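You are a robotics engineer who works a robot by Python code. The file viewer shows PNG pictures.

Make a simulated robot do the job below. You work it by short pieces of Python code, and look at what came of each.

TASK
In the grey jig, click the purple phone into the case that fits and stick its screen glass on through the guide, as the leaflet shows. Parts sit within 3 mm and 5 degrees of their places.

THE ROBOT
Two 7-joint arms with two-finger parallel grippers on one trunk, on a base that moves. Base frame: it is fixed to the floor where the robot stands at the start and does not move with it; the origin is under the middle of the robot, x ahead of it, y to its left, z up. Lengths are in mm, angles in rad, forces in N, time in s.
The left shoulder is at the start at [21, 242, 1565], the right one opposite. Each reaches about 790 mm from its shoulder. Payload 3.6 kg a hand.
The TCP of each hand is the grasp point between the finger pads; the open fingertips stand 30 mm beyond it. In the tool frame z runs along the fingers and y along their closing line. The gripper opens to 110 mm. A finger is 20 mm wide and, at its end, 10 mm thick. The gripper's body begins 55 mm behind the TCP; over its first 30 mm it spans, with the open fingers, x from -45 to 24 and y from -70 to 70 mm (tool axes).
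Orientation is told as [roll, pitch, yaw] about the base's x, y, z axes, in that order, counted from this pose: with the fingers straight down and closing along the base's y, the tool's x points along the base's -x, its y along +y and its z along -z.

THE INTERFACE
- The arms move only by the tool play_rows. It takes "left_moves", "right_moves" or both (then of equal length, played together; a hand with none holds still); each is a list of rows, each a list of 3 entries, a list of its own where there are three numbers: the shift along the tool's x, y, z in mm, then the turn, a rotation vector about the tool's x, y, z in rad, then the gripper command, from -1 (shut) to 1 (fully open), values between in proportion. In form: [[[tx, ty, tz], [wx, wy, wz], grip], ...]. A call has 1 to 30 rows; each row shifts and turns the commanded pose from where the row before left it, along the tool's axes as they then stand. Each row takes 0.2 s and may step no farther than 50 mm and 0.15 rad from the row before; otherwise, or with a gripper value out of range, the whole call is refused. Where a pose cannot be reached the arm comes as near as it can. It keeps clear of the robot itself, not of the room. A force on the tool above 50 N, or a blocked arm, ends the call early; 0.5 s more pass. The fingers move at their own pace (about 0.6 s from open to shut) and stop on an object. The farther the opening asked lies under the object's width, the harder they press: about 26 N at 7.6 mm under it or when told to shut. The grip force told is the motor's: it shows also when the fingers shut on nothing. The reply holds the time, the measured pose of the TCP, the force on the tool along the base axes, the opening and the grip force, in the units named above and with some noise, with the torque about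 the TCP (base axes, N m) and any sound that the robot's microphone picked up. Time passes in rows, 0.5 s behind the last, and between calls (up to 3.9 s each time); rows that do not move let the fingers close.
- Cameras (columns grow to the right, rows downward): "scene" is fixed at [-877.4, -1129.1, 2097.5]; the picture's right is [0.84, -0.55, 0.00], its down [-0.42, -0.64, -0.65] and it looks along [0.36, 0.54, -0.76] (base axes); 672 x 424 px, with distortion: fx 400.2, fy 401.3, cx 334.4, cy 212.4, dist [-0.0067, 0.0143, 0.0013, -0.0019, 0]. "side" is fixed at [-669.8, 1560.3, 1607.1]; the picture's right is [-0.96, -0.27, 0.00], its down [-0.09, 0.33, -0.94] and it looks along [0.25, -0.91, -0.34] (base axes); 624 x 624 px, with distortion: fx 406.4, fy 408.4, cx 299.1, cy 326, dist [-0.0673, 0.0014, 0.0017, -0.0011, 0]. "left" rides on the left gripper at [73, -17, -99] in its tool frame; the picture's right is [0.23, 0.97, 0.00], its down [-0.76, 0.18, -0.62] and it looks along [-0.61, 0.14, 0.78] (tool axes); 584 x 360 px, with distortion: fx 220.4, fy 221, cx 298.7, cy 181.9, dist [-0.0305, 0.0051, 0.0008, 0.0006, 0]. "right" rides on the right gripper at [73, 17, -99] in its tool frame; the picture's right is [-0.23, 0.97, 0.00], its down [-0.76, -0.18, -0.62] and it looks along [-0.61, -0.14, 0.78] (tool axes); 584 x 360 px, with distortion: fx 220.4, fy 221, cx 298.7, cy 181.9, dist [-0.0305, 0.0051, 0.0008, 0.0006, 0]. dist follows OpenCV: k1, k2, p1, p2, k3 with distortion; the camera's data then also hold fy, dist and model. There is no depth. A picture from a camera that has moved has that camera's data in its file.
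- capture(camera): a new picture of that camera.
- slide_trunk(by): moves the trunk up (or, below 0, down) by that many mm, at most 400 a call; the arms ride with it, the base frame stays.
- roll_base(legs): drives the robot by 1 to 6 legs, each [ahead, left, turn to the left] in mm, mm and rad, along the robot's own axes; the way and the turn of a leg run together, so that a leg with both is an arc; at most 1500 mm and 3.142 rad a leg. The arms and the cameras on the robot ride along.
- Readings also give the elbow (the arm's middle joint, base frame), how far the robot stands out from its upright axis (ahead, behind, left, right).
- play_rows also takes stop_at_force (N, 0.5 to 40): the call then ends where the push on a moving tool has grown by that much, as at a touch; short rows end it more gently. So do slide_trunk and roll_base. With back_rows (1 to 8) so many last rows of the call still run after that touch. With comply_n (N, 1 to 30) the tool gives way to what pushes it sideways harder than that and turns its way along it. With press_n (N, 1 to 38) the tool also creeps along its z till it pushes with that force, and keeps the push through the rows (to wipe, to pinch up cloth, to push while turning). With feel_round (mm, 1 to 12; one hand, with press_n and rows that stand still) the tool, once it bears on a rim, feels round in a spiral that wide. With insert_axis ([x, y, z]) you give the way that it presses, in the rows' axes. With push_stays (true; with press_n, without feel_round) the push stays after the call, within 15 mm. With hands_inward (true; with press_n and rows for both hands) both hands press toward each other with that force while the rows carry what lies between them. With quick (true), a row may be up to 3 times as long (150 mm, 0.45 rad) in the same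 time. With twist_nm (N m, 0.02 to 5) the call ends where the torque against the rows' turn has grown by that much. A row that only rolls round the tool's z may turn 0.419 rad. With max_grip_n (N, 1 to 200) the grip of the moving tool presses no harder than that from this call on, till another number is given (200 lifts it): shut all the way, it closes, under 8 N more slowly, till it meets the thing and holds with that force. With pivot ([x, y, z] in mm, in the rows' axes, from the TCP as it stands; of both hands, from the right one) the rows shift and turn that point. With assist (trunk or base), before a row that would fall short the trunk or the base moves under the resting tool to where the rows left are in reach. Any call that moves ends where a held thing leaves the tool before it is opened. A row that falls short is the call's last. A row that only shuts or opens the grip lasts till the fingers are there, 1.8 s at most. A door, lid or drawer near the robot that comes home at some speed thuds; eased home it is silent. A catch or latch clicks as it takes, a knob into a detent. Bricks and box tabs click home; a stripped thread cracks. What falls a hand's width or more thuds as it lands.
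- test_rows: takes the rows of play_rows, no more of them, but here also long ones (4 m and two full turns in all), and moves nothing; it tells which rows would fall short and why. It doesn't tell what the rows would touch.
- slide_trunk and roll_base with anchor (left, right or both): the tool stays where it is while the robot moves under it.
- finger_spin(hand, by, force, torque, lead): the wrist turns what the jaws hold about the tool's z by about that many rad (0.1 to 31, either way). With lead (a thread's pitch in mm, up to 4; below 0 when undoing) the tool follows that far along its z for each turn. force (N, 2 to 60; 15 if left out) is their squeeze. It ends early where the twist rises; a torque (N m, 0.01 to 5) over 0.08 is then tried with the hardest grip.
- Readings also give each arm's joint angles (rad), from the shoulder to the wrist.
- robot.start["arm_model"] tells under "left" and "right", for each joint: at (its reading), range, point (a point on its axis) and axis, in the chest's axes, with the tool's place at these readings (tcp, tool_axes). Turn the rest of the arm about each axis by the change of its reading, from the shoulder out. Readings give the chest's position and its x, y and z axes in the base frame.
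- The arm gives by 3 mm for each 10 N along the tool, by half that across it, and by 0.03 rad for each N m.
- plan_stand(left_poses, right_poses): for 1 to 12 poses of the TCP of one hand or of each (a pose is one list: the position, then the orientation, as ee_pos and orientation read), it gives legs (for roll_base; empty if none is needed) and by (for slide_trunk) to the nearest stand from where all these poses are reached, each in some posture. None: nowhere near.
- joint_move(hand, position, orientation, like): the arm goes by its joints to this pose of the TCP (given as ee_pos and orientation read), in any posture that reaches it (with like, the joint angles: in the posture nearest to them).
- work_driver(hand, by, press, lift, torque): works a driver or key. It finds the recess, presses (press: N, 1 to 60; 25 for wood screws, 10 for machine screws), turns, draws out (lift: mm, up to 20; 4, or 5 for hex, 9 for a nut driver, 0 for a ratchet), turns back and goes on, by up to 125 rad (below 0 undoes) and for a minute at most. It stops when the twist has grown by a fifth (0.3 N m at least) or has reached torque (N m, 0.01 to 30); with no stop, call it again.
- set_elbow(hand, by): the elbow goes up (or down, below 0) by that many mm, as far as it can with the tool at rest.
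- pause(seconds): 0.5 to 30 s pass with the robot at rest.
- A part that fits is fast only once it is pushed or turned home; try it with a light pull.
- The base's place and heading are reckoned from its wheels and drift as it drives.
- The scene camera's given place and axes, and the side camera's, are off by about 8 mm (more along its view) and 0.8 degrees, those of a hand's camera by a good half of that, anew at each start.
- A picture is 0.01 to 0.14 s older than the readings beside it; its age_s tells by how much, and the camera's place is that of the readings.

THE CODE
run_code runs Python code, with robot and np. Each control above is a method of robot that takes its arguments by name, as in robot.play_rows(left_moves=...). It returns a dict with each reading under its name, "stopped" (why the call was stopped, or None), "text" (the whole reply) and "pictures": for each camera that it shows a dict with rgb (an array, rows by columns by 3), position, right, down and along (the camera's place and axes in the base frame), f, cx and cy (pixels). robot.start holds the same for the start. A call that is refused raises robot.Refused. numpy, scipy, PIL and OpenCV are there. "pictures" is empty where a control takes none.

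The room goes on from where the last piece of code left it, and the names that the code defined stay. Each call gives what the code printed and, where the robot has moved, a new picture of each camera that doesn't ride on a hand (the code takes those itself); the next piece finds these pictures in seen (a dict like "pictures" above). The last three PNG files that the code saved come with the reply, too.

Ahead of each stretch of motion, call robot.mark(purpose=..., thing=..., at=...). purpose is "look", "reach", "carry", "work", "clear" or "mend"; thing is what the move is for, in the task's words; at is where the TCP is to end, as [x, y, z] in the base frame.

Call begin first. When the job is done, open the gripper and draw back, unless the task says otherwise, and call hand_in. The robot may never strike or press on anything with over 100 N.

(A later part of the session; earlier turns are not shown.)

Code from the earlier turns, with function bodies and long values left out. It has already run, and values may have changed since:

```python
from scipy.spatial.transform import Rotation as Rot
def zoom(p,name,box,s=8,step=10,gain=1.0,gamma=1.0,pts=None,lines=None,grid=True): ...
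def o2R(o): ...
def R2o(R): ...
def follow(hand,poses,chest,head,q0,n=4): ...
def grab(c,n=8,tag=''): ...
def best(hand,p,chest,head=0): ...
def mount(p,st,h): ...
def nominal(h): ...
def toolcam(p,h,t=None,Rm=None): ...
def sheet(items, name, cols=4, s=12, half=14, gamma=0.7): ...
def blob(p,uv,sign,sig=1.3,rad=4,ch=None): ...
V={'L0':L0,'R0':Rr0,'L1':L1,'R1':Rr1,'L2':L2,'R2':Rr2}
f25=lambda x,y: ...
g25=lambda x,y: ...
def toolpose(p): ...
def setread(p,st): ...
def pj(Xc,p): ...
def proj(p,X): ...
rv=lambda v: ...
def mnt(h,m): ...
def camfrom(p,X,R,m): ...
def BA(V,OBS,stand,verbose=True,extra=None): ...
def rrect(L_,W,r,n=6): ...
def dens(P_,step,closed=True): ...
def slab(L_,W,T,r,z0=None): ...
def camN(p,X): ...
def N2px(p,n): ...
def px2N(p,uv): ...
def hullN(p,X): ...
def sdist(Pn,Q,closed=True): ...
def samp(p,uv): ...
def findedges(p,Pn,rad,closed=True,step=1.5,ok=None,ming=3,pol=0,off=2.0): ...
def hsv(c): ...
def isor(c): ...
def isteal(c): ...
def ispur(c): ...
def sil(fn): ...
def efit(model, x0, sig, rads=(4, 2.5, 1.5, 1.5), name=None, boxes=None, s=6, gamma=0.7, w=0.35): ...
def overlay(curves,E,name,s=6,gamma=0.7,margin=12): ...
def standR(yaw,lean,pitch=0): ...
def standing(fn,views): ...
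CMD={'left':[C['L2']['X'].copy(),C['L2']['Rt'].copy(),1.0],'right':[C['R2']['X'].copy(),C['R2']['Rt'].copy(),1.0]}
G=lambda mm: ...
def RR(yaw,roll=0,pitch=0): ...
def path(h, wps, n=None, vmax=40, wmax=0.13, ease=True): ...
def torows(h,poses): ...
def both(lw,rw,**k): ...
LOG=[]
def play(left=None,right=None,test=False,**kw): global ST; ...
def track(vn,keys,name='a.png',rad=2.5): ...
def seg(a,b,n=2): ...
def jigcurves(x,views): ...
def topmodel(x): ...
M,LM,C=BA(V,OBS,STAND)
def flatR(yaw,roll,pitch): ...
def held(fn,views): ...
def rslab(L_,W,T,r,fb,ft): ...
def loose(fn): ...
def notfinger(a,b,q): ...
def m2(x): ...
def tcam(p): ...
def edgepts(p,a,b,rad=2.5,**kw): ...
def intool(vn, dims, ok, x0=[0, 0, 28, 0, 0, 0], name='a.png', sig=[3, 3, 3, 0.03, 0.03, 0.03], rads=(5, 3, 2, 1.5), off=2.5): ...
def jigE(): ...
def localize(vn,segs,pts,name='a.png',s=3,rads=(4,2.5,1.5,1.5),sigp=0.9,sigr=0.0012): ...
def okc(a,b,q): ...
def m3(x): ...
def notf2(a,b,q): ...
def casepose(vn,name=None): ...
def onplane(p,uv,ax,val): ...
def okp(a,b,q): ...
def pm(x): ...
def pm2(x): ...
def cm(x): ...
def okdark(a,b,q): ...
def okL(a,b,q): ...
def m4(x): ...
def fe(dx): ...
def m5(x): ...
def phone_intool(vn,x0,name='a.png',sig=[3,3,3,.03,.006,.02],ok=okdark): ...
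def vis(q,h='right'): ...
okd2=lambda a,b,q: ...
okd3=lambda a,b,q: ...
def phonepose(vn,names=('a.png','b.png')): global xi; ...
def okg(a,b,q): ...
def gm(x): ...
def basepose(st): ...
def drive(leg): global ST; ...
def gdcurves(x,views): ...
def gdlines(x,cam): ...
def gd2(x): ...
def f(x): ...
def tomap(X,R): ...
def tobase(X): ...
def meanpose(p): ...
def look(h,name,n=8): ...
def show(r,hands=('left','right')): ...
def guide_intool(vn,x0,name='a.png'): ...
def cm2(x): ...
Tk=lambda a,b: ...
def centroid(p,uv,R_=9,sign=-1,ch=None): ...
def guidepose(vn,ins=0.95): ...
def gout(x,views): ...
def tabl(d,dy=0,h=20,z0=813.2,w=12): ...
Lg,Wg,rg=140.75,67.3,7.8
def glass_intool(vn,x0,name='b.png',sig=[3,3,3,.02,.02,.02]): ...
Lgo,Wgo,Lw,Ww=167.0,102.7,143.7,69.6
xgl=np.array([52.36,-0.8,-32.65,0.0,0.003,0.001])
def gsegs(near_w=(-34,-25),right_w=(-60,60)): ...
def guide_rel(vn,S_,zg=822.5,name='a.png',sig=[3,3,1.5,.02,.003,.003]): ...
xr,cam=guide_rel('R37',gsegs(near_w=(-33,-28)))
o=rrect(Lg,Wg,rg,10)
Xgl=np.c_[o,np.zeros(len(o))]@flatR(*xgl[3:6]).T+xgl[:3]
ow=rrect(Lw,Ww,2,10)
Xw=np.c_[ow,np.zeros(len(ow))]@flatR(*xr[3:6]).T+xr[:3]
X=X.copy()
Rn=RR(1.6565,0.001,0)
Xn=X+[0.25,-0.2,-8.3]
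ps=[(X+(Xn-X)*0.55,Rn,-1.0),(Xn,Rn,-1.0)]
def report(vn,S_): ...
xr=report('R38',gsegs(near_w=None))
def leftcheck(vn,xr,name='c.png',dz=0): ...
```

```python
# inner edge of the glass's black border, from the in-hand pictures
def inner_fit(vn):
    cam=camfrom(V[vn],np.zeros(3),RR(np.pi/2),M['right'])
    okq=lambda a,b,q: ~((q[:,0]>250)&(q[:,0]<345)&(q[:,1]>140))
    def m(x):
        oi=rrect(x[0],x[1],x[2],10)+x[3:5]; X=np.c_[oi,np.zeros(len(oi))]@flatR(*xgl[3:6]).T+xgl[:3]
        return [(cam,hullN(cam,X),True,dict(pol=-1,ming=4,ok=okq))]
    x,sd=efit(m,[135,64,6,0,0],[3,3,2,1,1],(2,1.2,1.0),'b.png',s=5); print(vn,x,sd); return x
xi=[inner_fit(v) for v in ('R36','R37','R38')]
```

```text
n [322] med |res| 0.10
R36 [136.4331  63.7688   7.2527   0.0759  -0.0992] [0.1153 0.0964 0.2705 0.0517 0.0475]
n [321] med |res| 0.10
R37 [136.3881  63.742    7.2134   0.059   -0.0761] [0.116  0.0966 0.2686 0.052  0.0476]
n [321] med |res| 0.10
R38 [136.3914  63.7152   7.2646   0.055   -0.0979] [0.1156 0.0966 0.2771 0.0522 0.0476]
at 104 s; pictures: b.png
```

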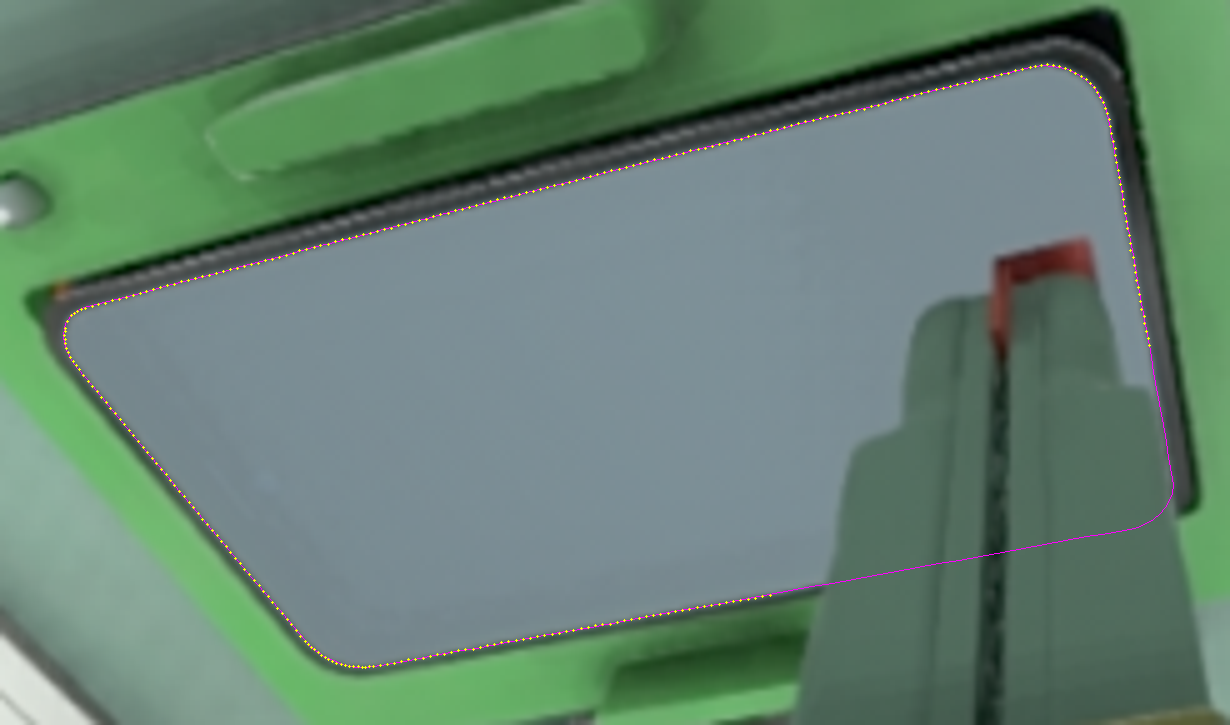

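```python
Li,Wi,ri=136.4,63.73,7.25
def joint(rn,ln,show_=True,extra_left=None):
    pr,pl=V[rn],V[ln]; Rj=rv([0,0,0.0891]); Gc=np.array([517.2,-471.3,822.7])
    Xr,Rr=meanpose(pr); Xl,Rl=meanpose(pl)
    cam0=camfrom(pr,np.zeros(3),RR(np.pi/2),M['right'])['position']
    sig=np.array([2,2,1.0,.003,.003,.01, 2,2,1.2,.003,.003,.005, .008, .6,.6,.6,.6])
    def unpack(x):
        cr=camfrom(pr,Xr+x[:3],rv(x[3:6])@Rr,M['right']); cl=camfrom(pl,Xl+x[6:9],rv(x[9:12])@Rl,M['left'])
        Rw=cr['Rt']@RR(np.pi/2).T; s=1+x[12]
        gw=lambda P:(cam0+s*(P@flatR(*xgl[3:6]).T+xgl[:3]+[0.06,-0.09,0]-cam0))@Rw.T+cr['X']
        return cr,cl,gw
    def m(x):
        cr,cl,gw=unpack(x); a,b,c,d=(np.array([Lgo,Wgo,Lw,Ww])+x[13:17])/2
        W_=lambda p,q:seg(p,q)@Rj.T+Gc
        Sr=[W_([-a,-44,0],[-a,44,0]),W_([a,-44,0],[a,44,0]),W_([40,b,0],[75,b,0]),W_([-79,b,0],[-68,b,0]),W_([-75,-b,0],[-30,-b,0]),W_([40,-b,0],[78,-b,0]),W_([-62,-d,0],[62,-d,0]),W_([-c,-31,0],[-c,28,0])]
        Sl=[W_([-a,-44,0],[-a,44,0]),W_([30,-b,0],[70,-b,0]),W_([-80,-b,0],[-70,-b,0]),W_([-78,b,0],[-62,b,0]),W_([-c,-30,0],[-c,30,0])]
        Sg=[gw(seg([-Li/2,-24,0],[-Li/2,24,0])),gw(seg([-58,Wi/2,0],[25,Wi/2,0])),gw(seg([-22,-Wi/2,0],[58,-Wi/2,0]))]
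        return [(cr,camN(cr,s_),False,dict(ming=3)) for s_ in Sr]+[(cl,camN(cl,s_),False,dict(ming=3)) for s_ in Sl]+[(cl,camN(cl,s_),False,dict(ming=3,pol=pl_)) for s_,pl_ in zip(Sg,POL)]
    x,sd=efit(m,np.zeros(17),sig,(2.0,1.5,1.2,1.2),'a.png' if show_ else None,s=4)
    print('x',x.round(4)); print('sd',sd.round(4))
    for (c_,Pn,cl_,kw) in m(x):
        E=findedges(c_,Pn,1.2,False,**kw)
        if len(E): print(len(E),'%.2f'%np.median(sdist(Pn,px2N(c_,E),False)*c_['f']),end='; ')
    cr,cl,gw=unpack(x); a,b,c,d=(np.array([Lgo,Wgo,Lw,Ww])+x[13:17])/2
    K=(gw(np.array([[0,0,0],[-Lg/2,0,0],[Lg/2,0,0],[-62,Wg/2,0],[62,Wg/2,0],[-62,-Wg/2,0],[62,-Wg/2,0.]]))-Gc)@Rj
    print('\ncentre',K[0].round(2),'window',round(2*c,2),round(2*d,2))
    print('gaps near %.2f far %.2f | left n %.2f f %.2f | right n %.2f f %.2f | z'%(K[1,0]+c,c-K[2,0],d-K[3,1],d-K[4,1],K[5,1]+d,K[6,1]+d),K[3:,2].round(2))
    return x,cr,cl,gw
# polarity so that the bright inside of the glass is found
cl=C['L38']; POL=[]
for a_,b_ in (([-Li/2,-24,0],[-Li/2,24,0]),([-58,Wi/2,0],[25,Wi/2,0]),([-22,-Wi/2,0],[58,-Wi/2,0])):
    Wd=lambda P:np.array(P,float)@rv([0,0,.0891]).T+[517.2,-471.3,825]
    u0,u1,uc=proj(cl,[Wd(a_),Wd(b_),Wd([0,0,0])]); t=u1-u0; n=np.array([t[1],-t[0]]); POL.append(1 if n@(uc-u0)>0 else -1)
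xj38=joint('R38','L38')
```

```text
n [93, 90, 27, 11, 61, 38, 136, 61, 69, 19, 13, 18, 46, 38, 65, 55] med |res| 0.10
x [ 0.5561  0.1426 -0.6686 -0.0027  0.0002 -0.0006  0.2319  1.9057  0.3882 -0.0005 -0.0004  0.0005  0.0102 -0.077   0.1522 -0.1264 -0.489 ]
sd [0.169  0.188  0.3436 0.0019 0.0017 0.0005 0.5199 0.5594 0.9827 0.0026 0.0021 0.0016 0.0026 0.365  0.2658 0.3288 0.2201]
93 -0.00; 90 0.00; 27 0.10; 11 -0.10; 61 0.00; 38 0.00; 136 0.00; 61 -0.00; 69 -0.00; 19 0.00; 13 0.00; 18 0.00; 46 -0.00; 38 0.11; 65 0.00; 55 -0.10; 
centre [0.72 1.28 1.93] window 143.57 69.11
gaps near 1.42 far -0.02 | left n -1.00 f -0.43 | right n 2.13 f 1.56 | z [1.99 1.61 2.24 1.87]
at 104 s; pictures: a.png
```

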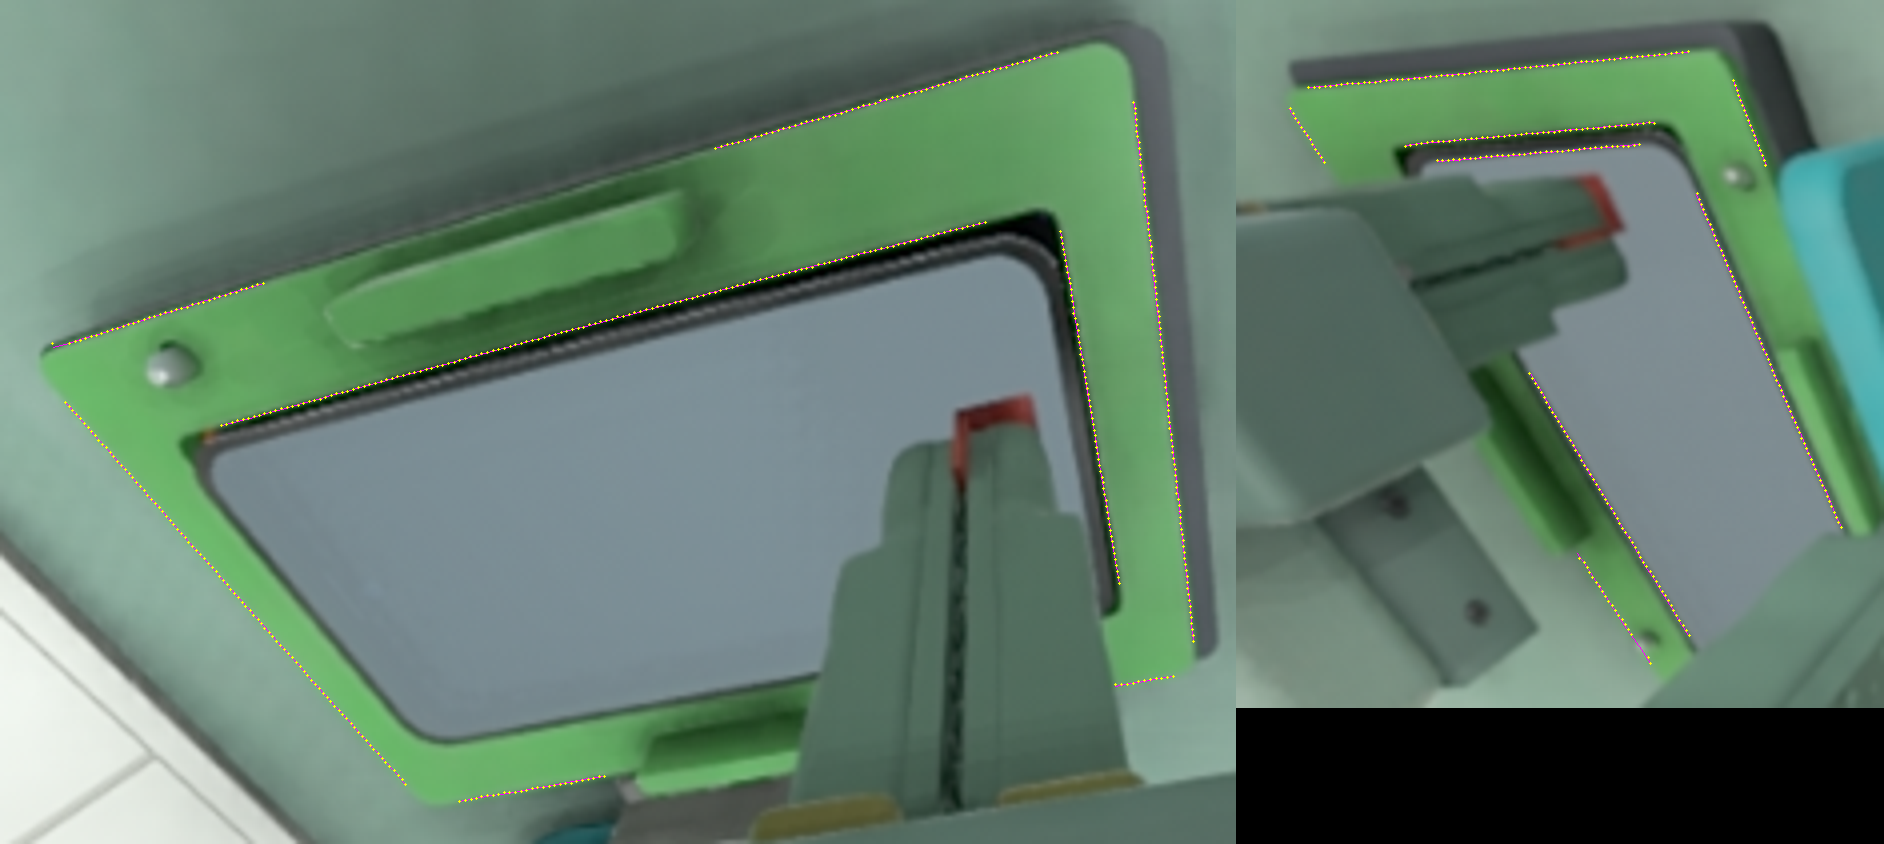

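```python
X,R_,_=CMD['right']; X=X.copy()
Rn=RR(1.659,0.001,0)
Xn=X+[-0.3,-1.4,0]
r=play(right=[(Xn,Rn,-1.0)],stop_at_force=2.5)
look('right','R39'); look('left','L39')
xj39=joint('R39','L39')
```

```text
t 104.1 stopped: None
  left [ 495.2768 -292.2786  959.    ] d [ 0.2768 -2.2786 -1.    ] drot [-4.519  -2.1397 -2.5884] F [0.6, 0.0, 0.5] T [-0.03, 0.03, 0.0] open 105.8 0.0 q [0.49, 0.42, -0.76, 1.77, 1.43, -2.24, 1.4]
  right [ 464.5929 -477.123   857.8   ] d [-0.3571 -0.123  -0.4   ] drot [-4.9811 -0.434  -2.5824] F [-0.1, 0.0, -0.6] T [0.02, 0.04, -0.02] open 0.4 25.7 q [0.66, 0.19, -1.31, 1.36, 1.18, -1.7, -0.02]
n [91, 89, 27, 11, 61, 38, 134, 60, 69, 19, 13, 18, 46, 38, 65, 55] med |res| 0.10
x [ 0.2475  1.2281  0.2564 -0.0039 -0.0012 -0.0002  0.3012  1.732   0.1594 -0.0003 -0.0005  0.0002  0.0088 -0.1613  0.0906 -0.1212 -4.4761]
sd [0.1882 0.1804 0.3568 0.0019 0.0019 0.0006 0.5423 0.552  0.8972 0.0024 0.0021 0.0016 0.0026 0.3849 0.2516 0.3512 0.2088]
91 -0.00; 89 0.00; 27 0.20; 11 -0.20; 61 -0.10; 38 0.21; 134 0.00; 60 -0.00; 69 -0.00; 19 0.00; 13 0.11; 18 -0.10; 46 -0.11; 38 0.11; 65 0.00; 55 -0.10; 
centre [ 0.49 -0.87  1.62] window 143.58 65.12
gaps near 1.29 far 0.31 | left n -0.74 f -0.29 | right n -2.02 f -2.48 | z [1.53 1.37 1.87 1.72]
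at 104 s; pictures: scene, side, a.png
```

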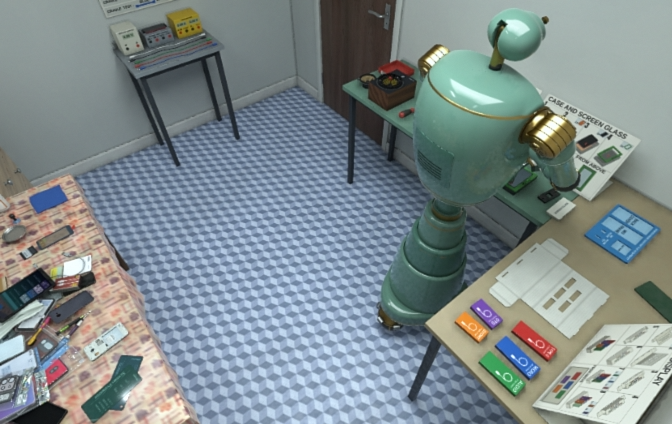

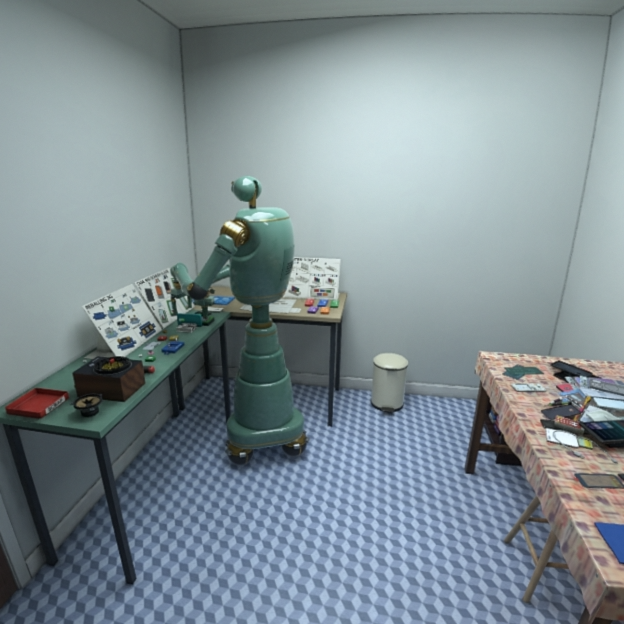

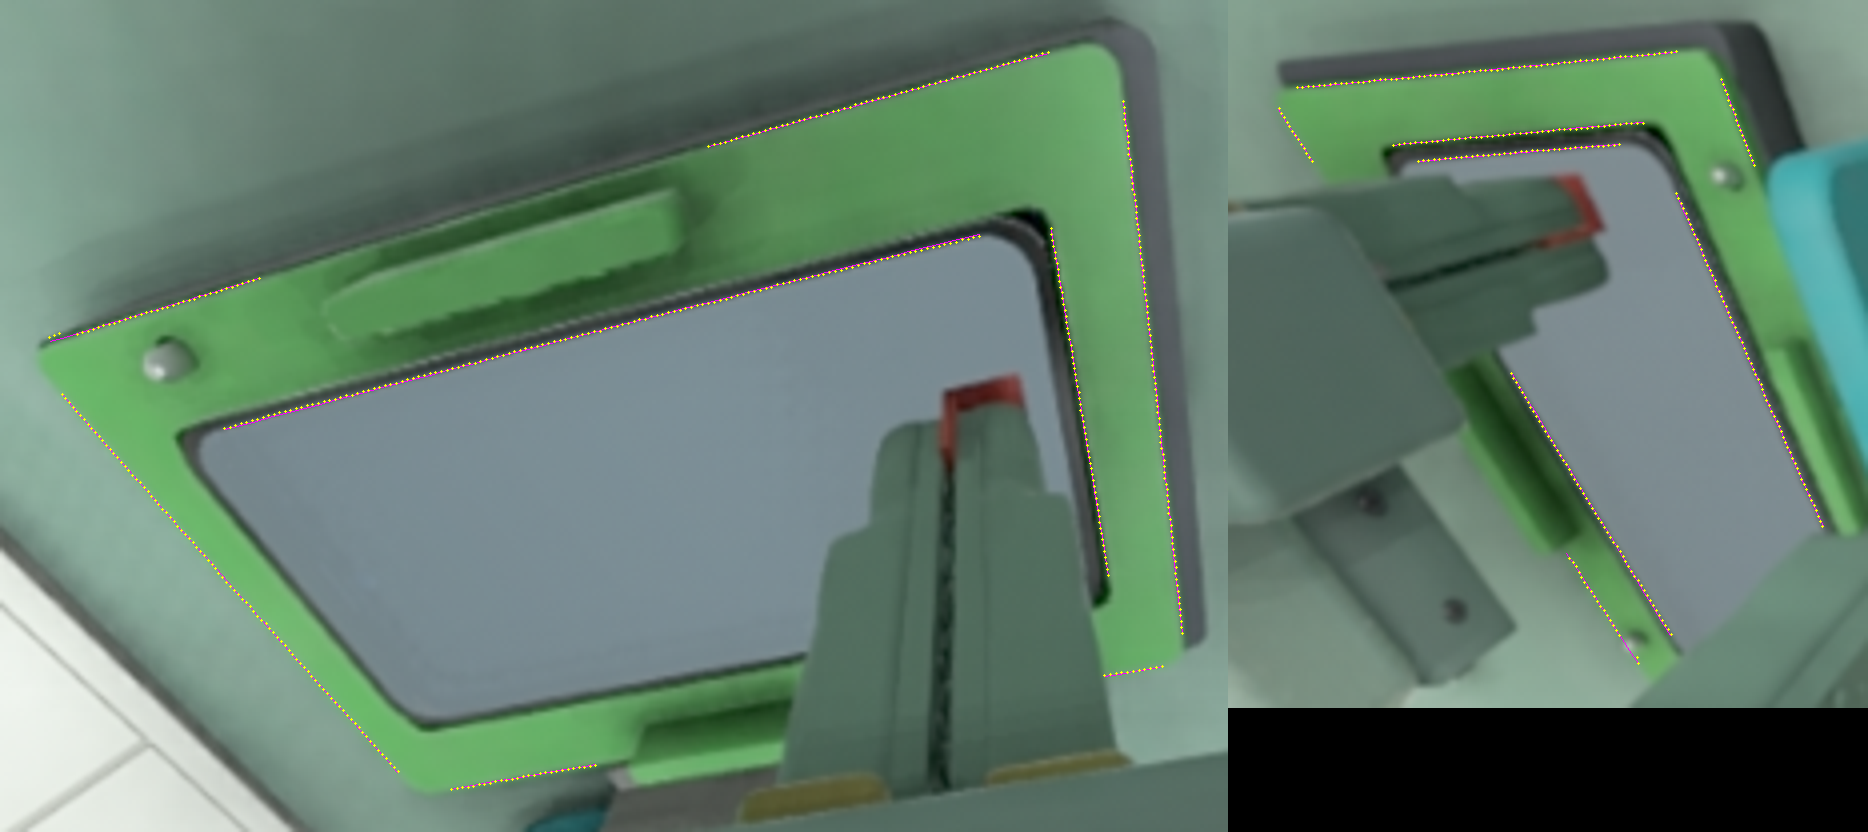

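```python
def joint(rn,ln,show_=True,rightW=False,ss=0.001):
    pr,pl=V[rn],V[ln]; Rj=rv([0,0,0.0891]); Gc=np.array([517.2,-471.3,822.7])
    Xr,Rr=meanpose(pr); Xl,Rl=meanpose(pl)
    cam0=camfrom(pr,np.zeros(3),RR(np.pi/2),M['right'])['position']
    sig=np.array([2,2,1.0,.003,.003,.01, 2,2,1.2,.003,.003,.005, ss, .1,.1,.1,.1]); x0=np.zeros(17); x0[12:]=[0.0095,-0.1,0.13,-0.12,-0.45]; x0[6:9]=[.25,1.8,.3]
    def unpack(x):
        cr=camfrom(pr,Xr+x[:3],rv(x[3:6])@Rr,M['right']); cl=camfrom(pl,Xl+x[6:9],rv(x[9:12])@Rl,M['left'])
        Rw=cr['Rt']@RR(np.pi/2).T; s=1+x[12]
        gw=lambda P:(cam0+s*(P@flatR(*xgl[3:6]).T+xgl[:3]+[0.06,-0.09,0]-cam0))@Rw.T+cr['X']
        return cr,cl,gw
    def m(x):
        cr,cl,gw=unpack(x); a,b,c,d=(np.array([Lgo,Wgo,Lw,Ww])+x[13:17])/2
        W_=lambda p,q:seg(p,q)@Rj.T+Gc
        Sr=[W_([-a,-44,0],[-a,44,0]),W_([a,-44,0],[a,44,0]),W_([40,b,0],[75,b,0]),W_([-79,b,0],[-68,b,0]),W_([-75,-b,0],[-30,-b,0]),W_([40,-b,0],[74,-b,0]),W_([-c,-31,0],[-c,28,0])]+([W_([-62,-d,0],[62,-d,0])] if rightW else [])
        Sl=[W_([-a,-44,0],[-a,44,0]),W_([30,-b,0],[70,-b,0]),W_([-80,-b,0],[-70,-b,0]),W_([-78,b,0],[-62,b,0]),W_([-c,-30,0],[-c,30,0])]
        Sg=[gw(seg([-Li/2,-24,0],[-Li/2,24,0])),gw(seg([-58,Wi/2,0],[25,Wi/2,0])),gw(seg([-22,-Wi/2,0],[58,-Wi/2,0]))]
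        return [(cr,camN(cr,s_),False,dict(ming=3)) for s_ in Sr]+[(cl,camN(cl,s_),False,dict(ming=3)) for s_ in Sl]+[(cl,camN(cl,s_),False,dict(ming=3,pol=pl_)) for s_,pl_ in zip(Sg,POL)]
    x,sd=efit(m,x0,sig,(2.0,1.5,1.2,1.2),'a.png' if show_ else None,s=4)
    print('x',x.round(4))
    for (c_,Pn,cl_,kw) in m(x):
        E=findedges(c_,Pn,1.2,False,**kw)
        if len(E): print(len(E),'%.2f'%np.median(sdist(Pn,px2N(c_,E),False)*c_['f']),end='; ')
    cr,cl,gw=unpack(x); a,b,c,d=(np.array([Lgo,Wgo,Lw,Ww])+x[13:17])/2
    K=(gw(np.array([[0,0,0],[-Lg/2,0,0],[Lg/2,0,0],[-62,Wg/2,0],[62,Wg/2,0],[-62,-Wg/2,0],[62,-Wg/2,0.]]))-Gc)@Rj
    print('\ncentre',K[0].round(2),'window',round(2*c,2),round(2*d,2),'tool',cr['X'].round(2),(R2o(cr['Rt'])*1000).round(1))
    print('gaps near %.2f far %.2f | left n %.2f f %.2f | right n %.2f f %.2f | z'%(K[1,0]+c,c-K[2,0],d-K[3,1],d-K[4,1],K[5,1]+d,K[6,1]+d),K[3:,2].round(2))
    return x,cr,cl,gw
_=joint('R38','L38',False); xj39=joint('R39','L39',False)
for r_ in LOG[-4:]: print(r_['right_joint angles'],r_['right_ee_pos'],r_['right_orientation'],r_['chest position'])
zoom(C['R39'],'b.png',(85,55,335,195),6,gamma=0.6,grid=False)
```

```text
n [93, 90, 27, 11, 62, 36, 61, 69, 19, 13, 18, 46, 38, 65, 55] med |res| 0.10
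x [ 0.555   0.1718 -0.7022 -0.0029  0.0001 -0.0007  0.2218  1.8802  0.489  -0.0002 -0.0005  0.0005  0.0098 -0.0971  0.1255 -0.1353 -0.45  ]
93 -0.00; 90 0.00; 27 0.10; 11 -0.10; 62 0.00; 36 0.00; 61 -0.00; 69 -0.00; 19 0.00; 13 0.00; 18 0.00; 46 -0.05; 38 0.11; 65 0.00; 55 -0.10; 
centre [0.7  1.27 1.95] window 143.56 69.15 tool [ 464.91 -473.94  858.62] [   1.9    6.9 1655.3]
gaps near 1.42 far 0.02 | left n -0.96 f -0.38 | right n 2.16 f 1.57 | z [2.   1.64 2.26 1.9 ]
n [91, 89, 27, 11, 61, 36, 60, 69, 19, 13, 18, 46, 38, 65, 55] med |res| 0.10
x [ 0.3047  1.243   0.459  -0.0043  0.0001 -0.0012  0.2948  1.9126  0.5005 -0.0001 -0.0004  0.0002  0.0096 -0.1071  0.1244 -0.1208 -0.45  ]
91 -0.00; 89 0.00; 27 -0.00; 11 -0.00; 61 0.00; 36 0.00; 60 -0.00; 69 -0.00; 19 0.00; 13 0.00; 18 -0.05; 46 -0.05; 38 0.11; 65 0.00; 55 -0.10; 
centre [ 0.56 -0.87  1.64] window 143.58 69.15 tool [ 464.96 -476.03  858.28] [   1.6    8.4 1655.2]
gaps near 1.30 far 0.18 | left n 1.18 f 1.77 | right n 0.02 f -0.57 | z [1.62 1.3  1.99 1.67]
[0.614, 0.764, -1.141, 1.651, 1.333, -1.576, -0.374] [495.4, -698.0, 885.7] [0.001, 0.003, 1.68] [124.0, -451.6, 1364.6]
[0.674, 0.192, -1.304, 1.389, 1.204, -1.737, 0.002] [473.8, -472.8, 867.8] [0.004, 0.007, 1.682] [124.0, -451.4, 1364.6]
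[0.667, 0.183, -1.306, 1.358, 1.182, -1.703, -0.014] [472.6, -471.0, 859.7] [0.001, 0.005, 1.672] [124.0, -451.4, 1364.6]
[0.665, 0.188, -1.306, 1.363, 1.18, -1.702, -0.016] [473.1, -474.6, 857.8] [0.001, 0.005, 1.672] [124.0, -451.5, 1364.6]
at 104 s; pictures: b.png
```

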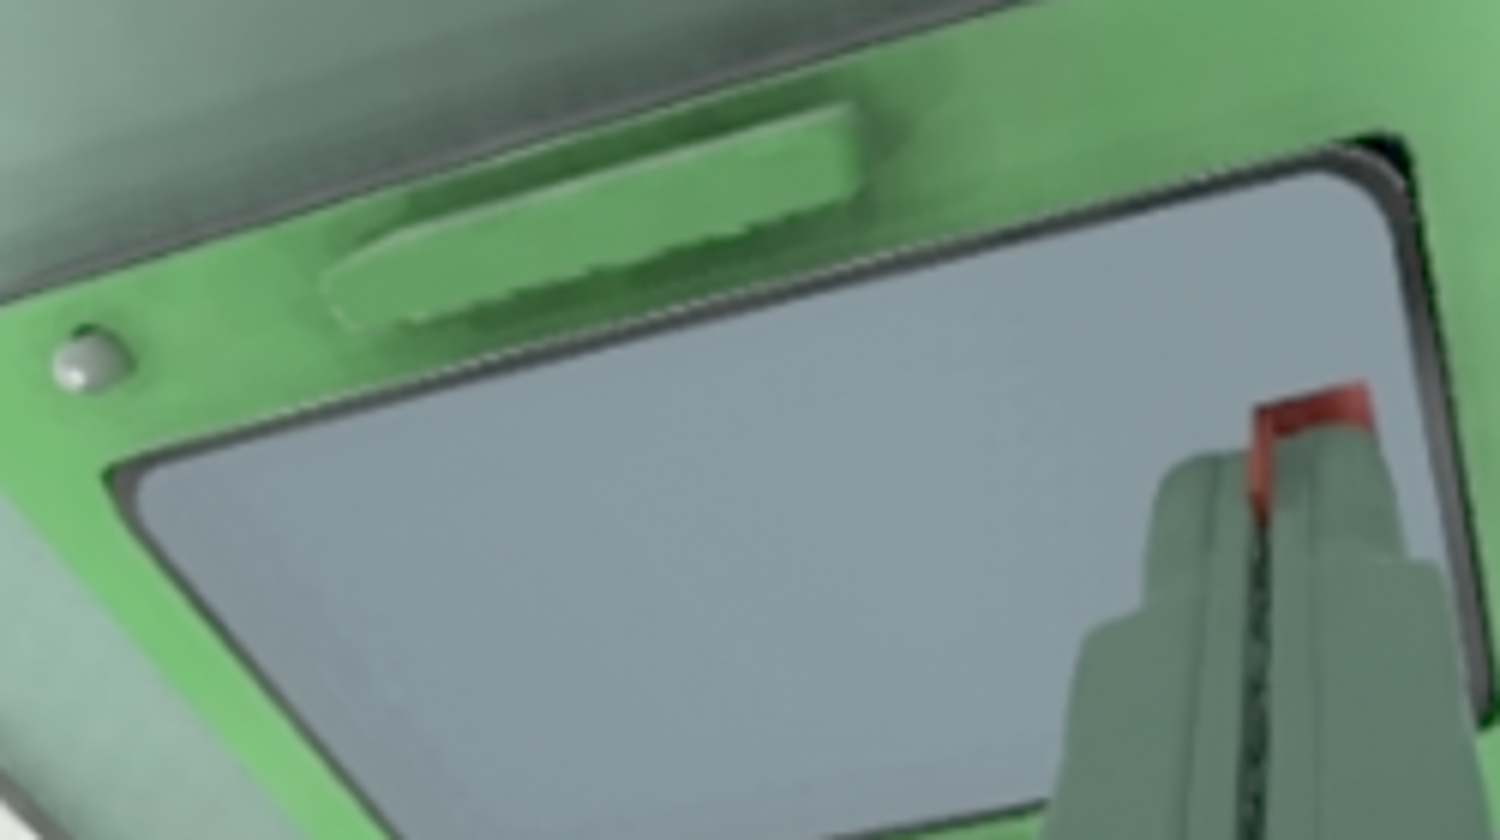

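```python
X,R_,_=CMD['right']; X=X.copy()
Rn=RR(1.661,0.002,0)
Xn=X+[-0.2,0.05,-1.3]
r=play(right=[(Xn,Rn,-1.0)],stop_at_force=2.0)
look('right','R40'); look('left','L40')
xj40=joint('R40','L40',False)
zoom(C['R40'],'b.png',(85,55,335,195),6,gamma=0.6,grid=False); zoom(C['L40'],'c.png',(25,5,185,175),6,gamma=0.6,grid=False)
```

```text
t 104.8 stopped: None
  left [ 495.2784 -292.1786  958.9   ] d [ 0.2784 -2.1786 -1.1   ] drot [-4.519  -2.1397 -2.5884] F [-0.8, -0.3, -0.4] T [0.0, 0.02, 0.04] open 105.8 0.1 q [0.49, 0.42, -0.76, 1.77, 1.43, -2.24, 1.4]
  right [ 465.0068 -476.2293  858.    ] d [0.2568 0.7207 1.1   ] drot [-3.9829 -0.3691  4.4176] F [0.0, -0.5, 0.0] T [-0.02, 0.04, 0.01] open 0.4 25.7 q [0.66, 0.19, -1.31, 1.36, 1.18, -1.7, -0.03]
n [92, 90, 27, 11, 61, 37, 61, 69, 20, 13, 18, 46, 37, 65, 55] med |res| 0.10
x [ 0.0093  0.7643  0.1263 -0.0031 -0.0012 -0.0017  0.3073  1.805   0.4228 -0.0003 -0.0002  0.0003  0.0097 -0.116   0.1304 -0.1146 -0.45  ]
92 -0.00; 90 0.00; 27 -0.00; 11 -0.00; 61 0.00; 37 0.00; 61 0.10; 69 -0.00; 20 0.00; 13 0.00; 18 0.00; 46 -0.00; 37 -0.00; 65 0.00; 55 0.00; 
centre [ 0.44 -0.14  0.74] window 143.59 69.15 tool [ 464.84 -475.79  857.43] [   2.5    7.4 1663.7]
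gaps near 1.18 far 0.30 | left n 0.98 f 0.50 | right n 0.23 f 0.70 | z [0.81 0.38 1.11 0.68]
at 105 s; pictures: scene, side, b.png, c.png
```

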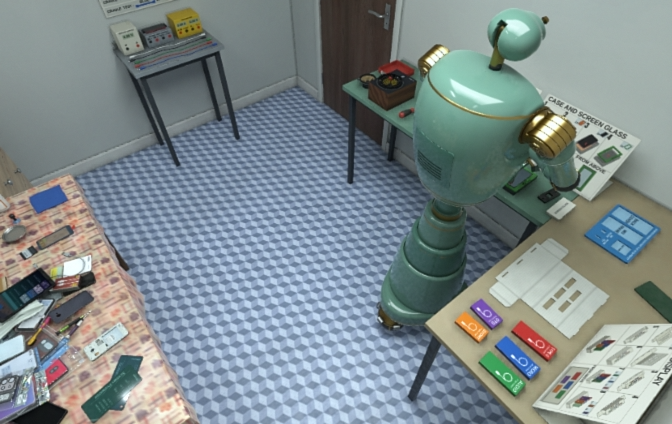

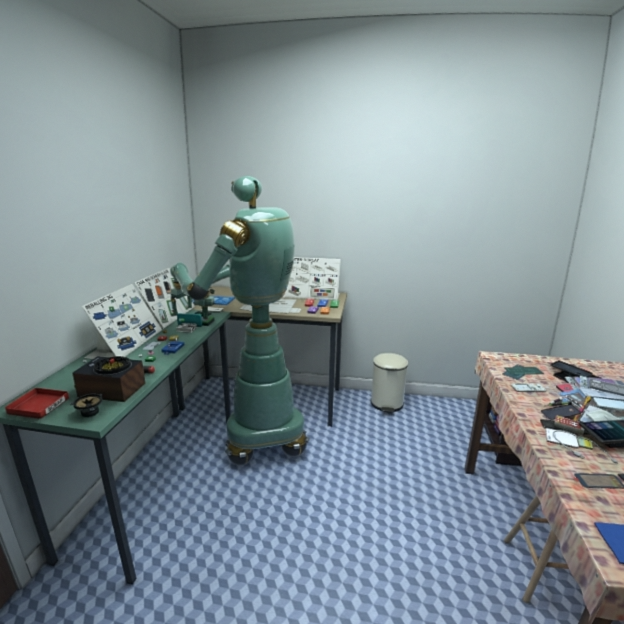

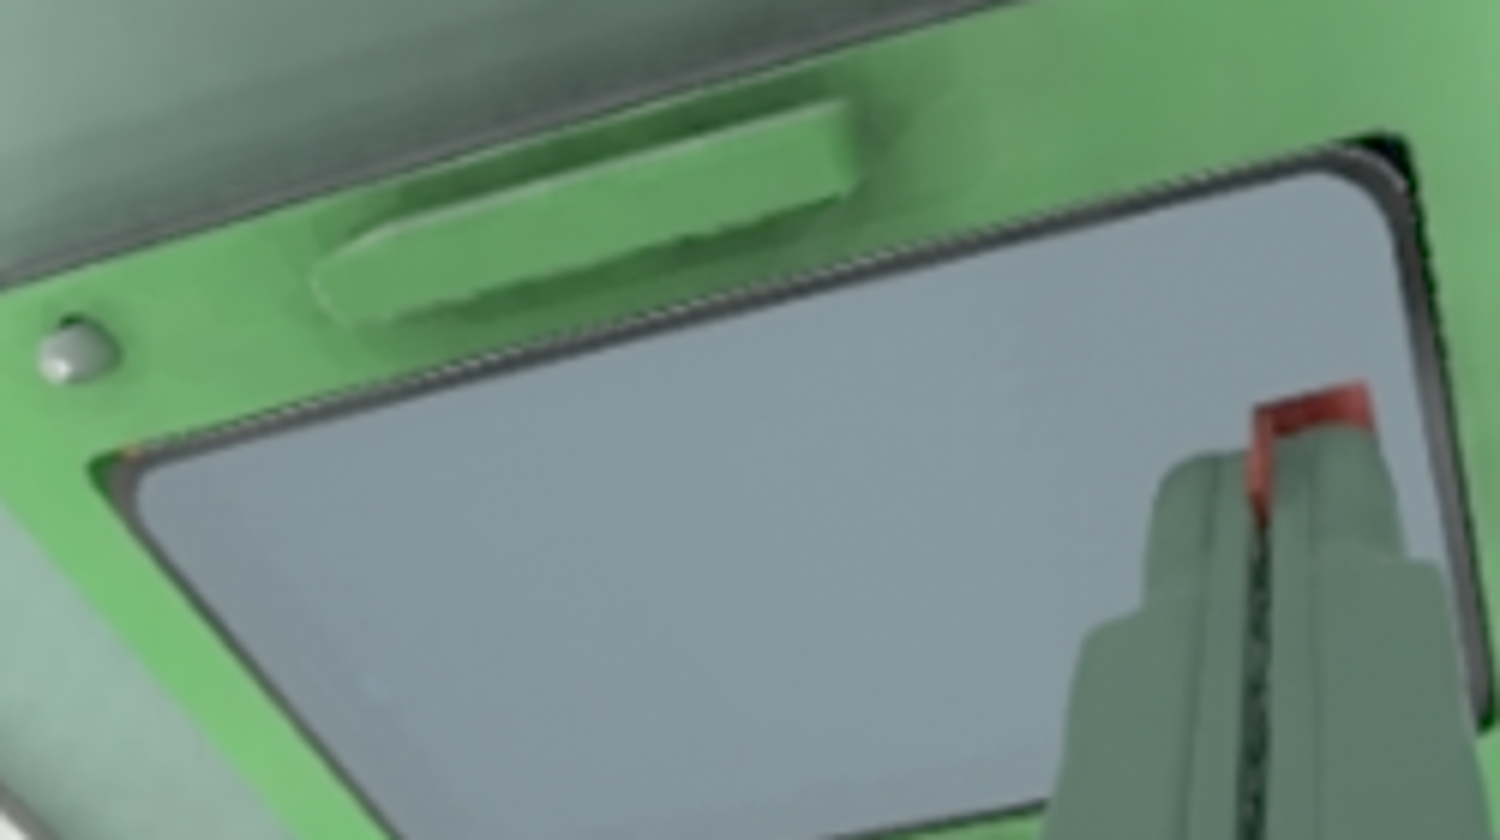

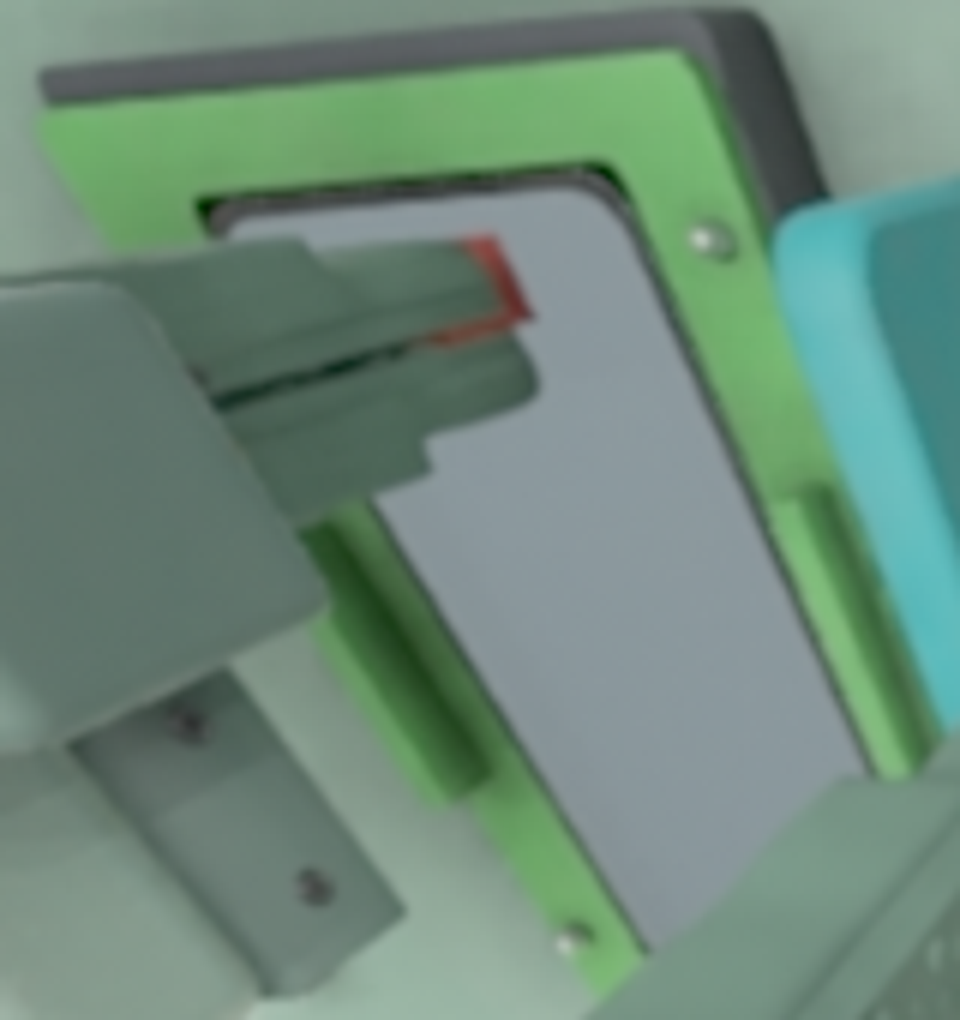

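```python
X,R_,_=CMD['right']; X=X.copy()
Rn=RR(1.660,0.002,0)
ps=[(X+[-0.15,0,-d],Rn,-1.0) for d in (1,2,3,3.8,4.6,5.4,6.2)]
r=play(right=ps,stop_at_force=3.0)
print(r['text'].split('\n')[-1])
look('right','R41'); look('left','L41')
xj41=joint('R41','L41',False)
print(inner_fit('R41'))
zoom(C['R41'],'b.png',(85,55,335,195),6,gamma=0.6,grid=False); zoom(C['L41'],'c.png',(25,5,185,175),6,gamma=0.6,grid=False)
```

```text
t 106.4 stopped: None
  left [ 495.1768 -292.2771  959.    ] d [ 0.1768 -2.2771 -1.    ] drot [-4.519  -2.1397 -2.5884] F [0.2, -0.3, 0.2] T [0.03, 0.03, 0.0] open 105.8 0.1 q [0.49, 0.42, -0.76, 1.77, 1.43, -2.24, 1.4]
  right [ 464.81   -476.0262  852.1   ] d [0.21   0.9238 1.4   ] drot [-3.9831 -0.3671  5.4176] F [-2.0, 0.4, 0.2] T [-0.01, 0.01, -0.05] open 0.4 25.6 q [0.66, 0.18, -1.31, 1.34, 1.17, -1.68, -0.04]
chest axes: [[0.9992, 0.0188, -0.0357], [-0.0188, 0.9998, 0.0], [0.0357, 0.0007, 0.9994]]
n [94, 93, 27, 11, 64, 37, 62, 70, 21, 13, 18, 46, 37, 56, 54] med |res| 0.10
x [ 0.4387  1.1808  0.7338 -0.0086 -0.001  -0.0015  0.4433  1.3058  0.1758  0.0012  0.0011 -0.      0.0093  0.0068  0.0385 -0.1256 -0.45  ]
94 -0.00; 93 0.00; 27 -0.00; 11 -0.00; 64 0.00; 37 0.00; 62 0.10; 70 -0.00; 21 0.31; 13 0.21; 18 -0.10; 46 -0.11; 37 0.21; 56 0.21; 54 -0.26; 
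centre [ 0.54  0.41 -3.94] window 143.57 69.15 tool [ 464.88 -475.02  852.66] [   1.8   11.5 1662.7]
gaps near 1.30 far 0.22 | left n 0.38 f 0.03 | right n 0.84 f 1.20 | z [-4.05 -4.4  -3.48 -3.82]
n [324] med |res| 0.10
R41 [136.8349  63.9881   7.3443   0.2751  -0.0464] [0.1201 0.0974 0.2516 0.0535 0.0478]
[136.8349  63.9881   7.3443   0.2751  -0.0464]
at 106 s; pictures: scene, side, b.png, c.png
```

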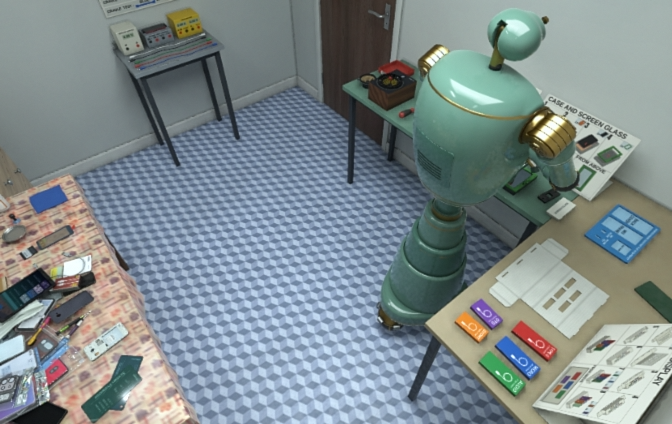

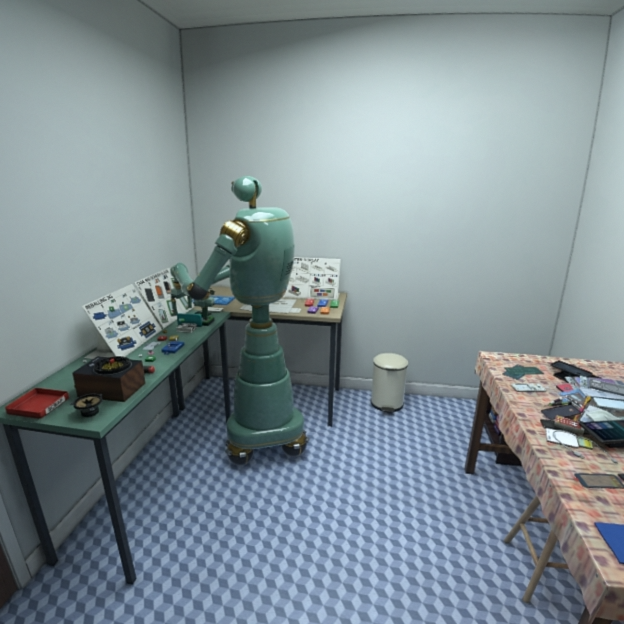

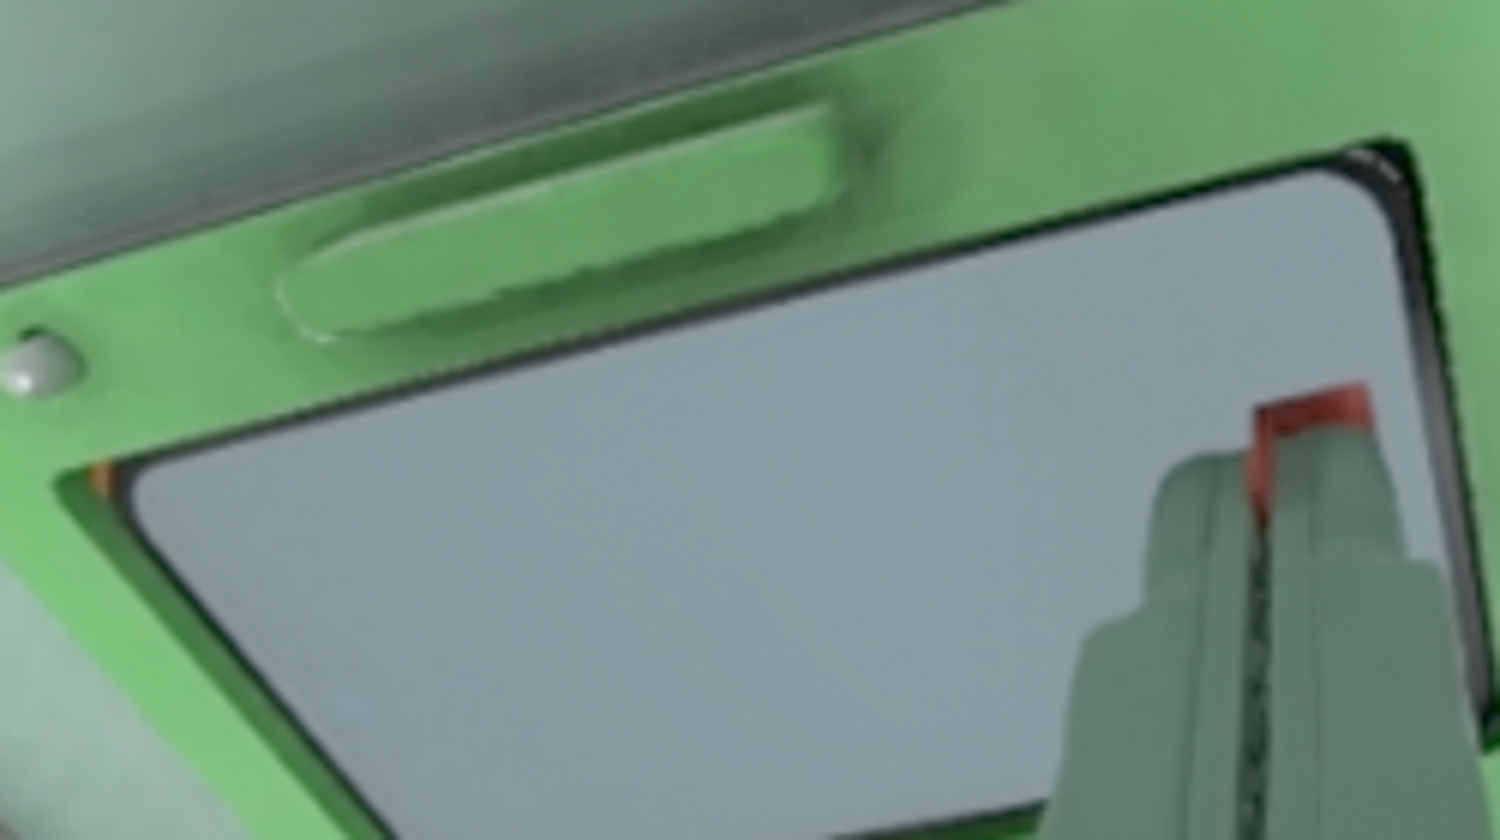

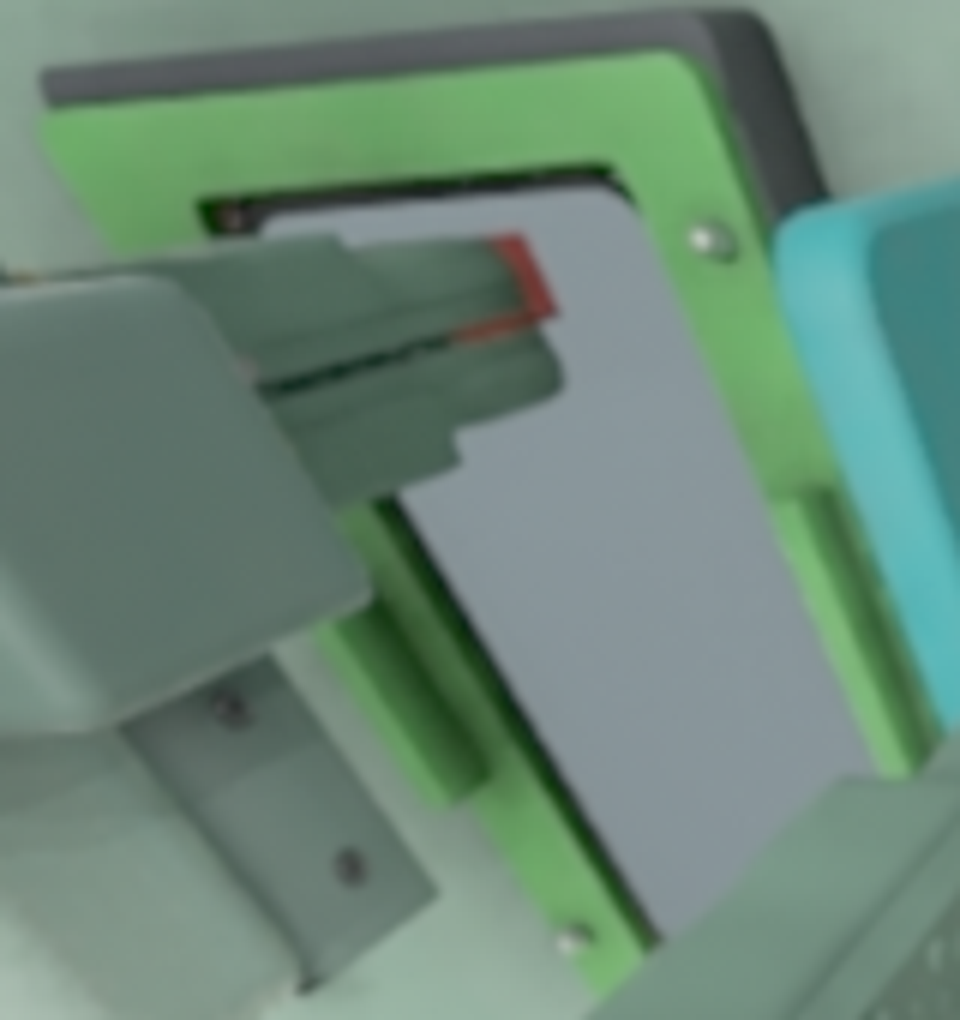

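```python
X,R_,_=CMD['right']; X=X.copy()
ps=[(X+[-0.1,0,-d],R_,-1.0) for d in (0.6,1.2,1.8,2.4)]
r=play(right=ps,stop_at_force=3.0)
print(r['text'].split('\n')[-1])
look('right','R42'); look('left','L42')
print(inner_fit('R42'))
xj42=joint('R42','L42',False)
zoom(C['R42'],'b.png',(85,55,335,195),6,gamma=0.6,grid=False); zoom(C['L42'],'c.png',(25,5,185,175),6,gamma=0.6,grid=False)
```

```text
t 107.3 stopped: stopped in row 2 (right hand): the force on the tool changed by as much as was asked; the commanded pose now lies on the row's line, as far along as the tool got
  left [ 495.0768 -292.2755  959.    ] d [ 0.0768 -2.2755 -1.    ] drot [-4.519  -2.1397 -2.5884] F [-0.8, 0.7, 0.1] T [-0.03, 0.0, -0.01] open 105.8 0.1 q [0.49, 0.42, -0.76, 1.77, 1.43, -2.24, 1.4]
  right [ 464.81   -476.0262  851.8   ] d [0.31   0.9238 3.5   ] drot [-3.9833 -0.3651  4.4176] F [-1.7, -0.1, 1.7] T [-0.03, -0.03, -0.04] open 0.4 25.6 q [0.66, 0.18, -1.31, 1.34, 1.17, -1.68, -0.04]
stopped in row 2 (right hand): the force on the tool changed by as much as was asked; the commanded pose now lies on the row's line, as far along as the tool got
n [324] med |res| 0.10
R42 [136.8488  63.9757   7.3488   0.2729  -0.0616] [0.1202 0.0976 0.2614 0.0539 0.048 ]
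[136.8488  63.9757   7.3488   0.2729  -0.0616]
n [95, 93, 27, 12, 64, 37, 62, 70, 20, 13, 18, 46, 37, 35, 54] med |res| 0.11
x [ 0.4303  1.3758  0.4038 -0.0094 -0.0025 -0.0016  0.8033  0.7578 -0.1622  0.0023  0.0038  0.0003  0.0097 -0.0736 -0.2116 -0.1216 -0.45  ]
95 -0.00; 93 0.00; 27 0.10; 12 -0.10; 64 0.00; 37 0.00; 62 -0.00; 70 -0.00; 20 0.42; 13 0.21; 18 -0.21; 46 -0.11; 37 0.21; 35 0.51; 54 -0.31; 
centre [ 0.6   0.58 -4.54] window 143.58 69.15 tool [ 464.84 -474.82  852.04] [   0.2   12.3 1662. ]
gaps near 1.33 far 0.13 | left n 0.15 f -0.11 | right n 1.04 f 1.31 | z [-4.78 -4.93 -4.15 -4.29]
at 107 s; pictures: scene, side, b.png, c.png
```

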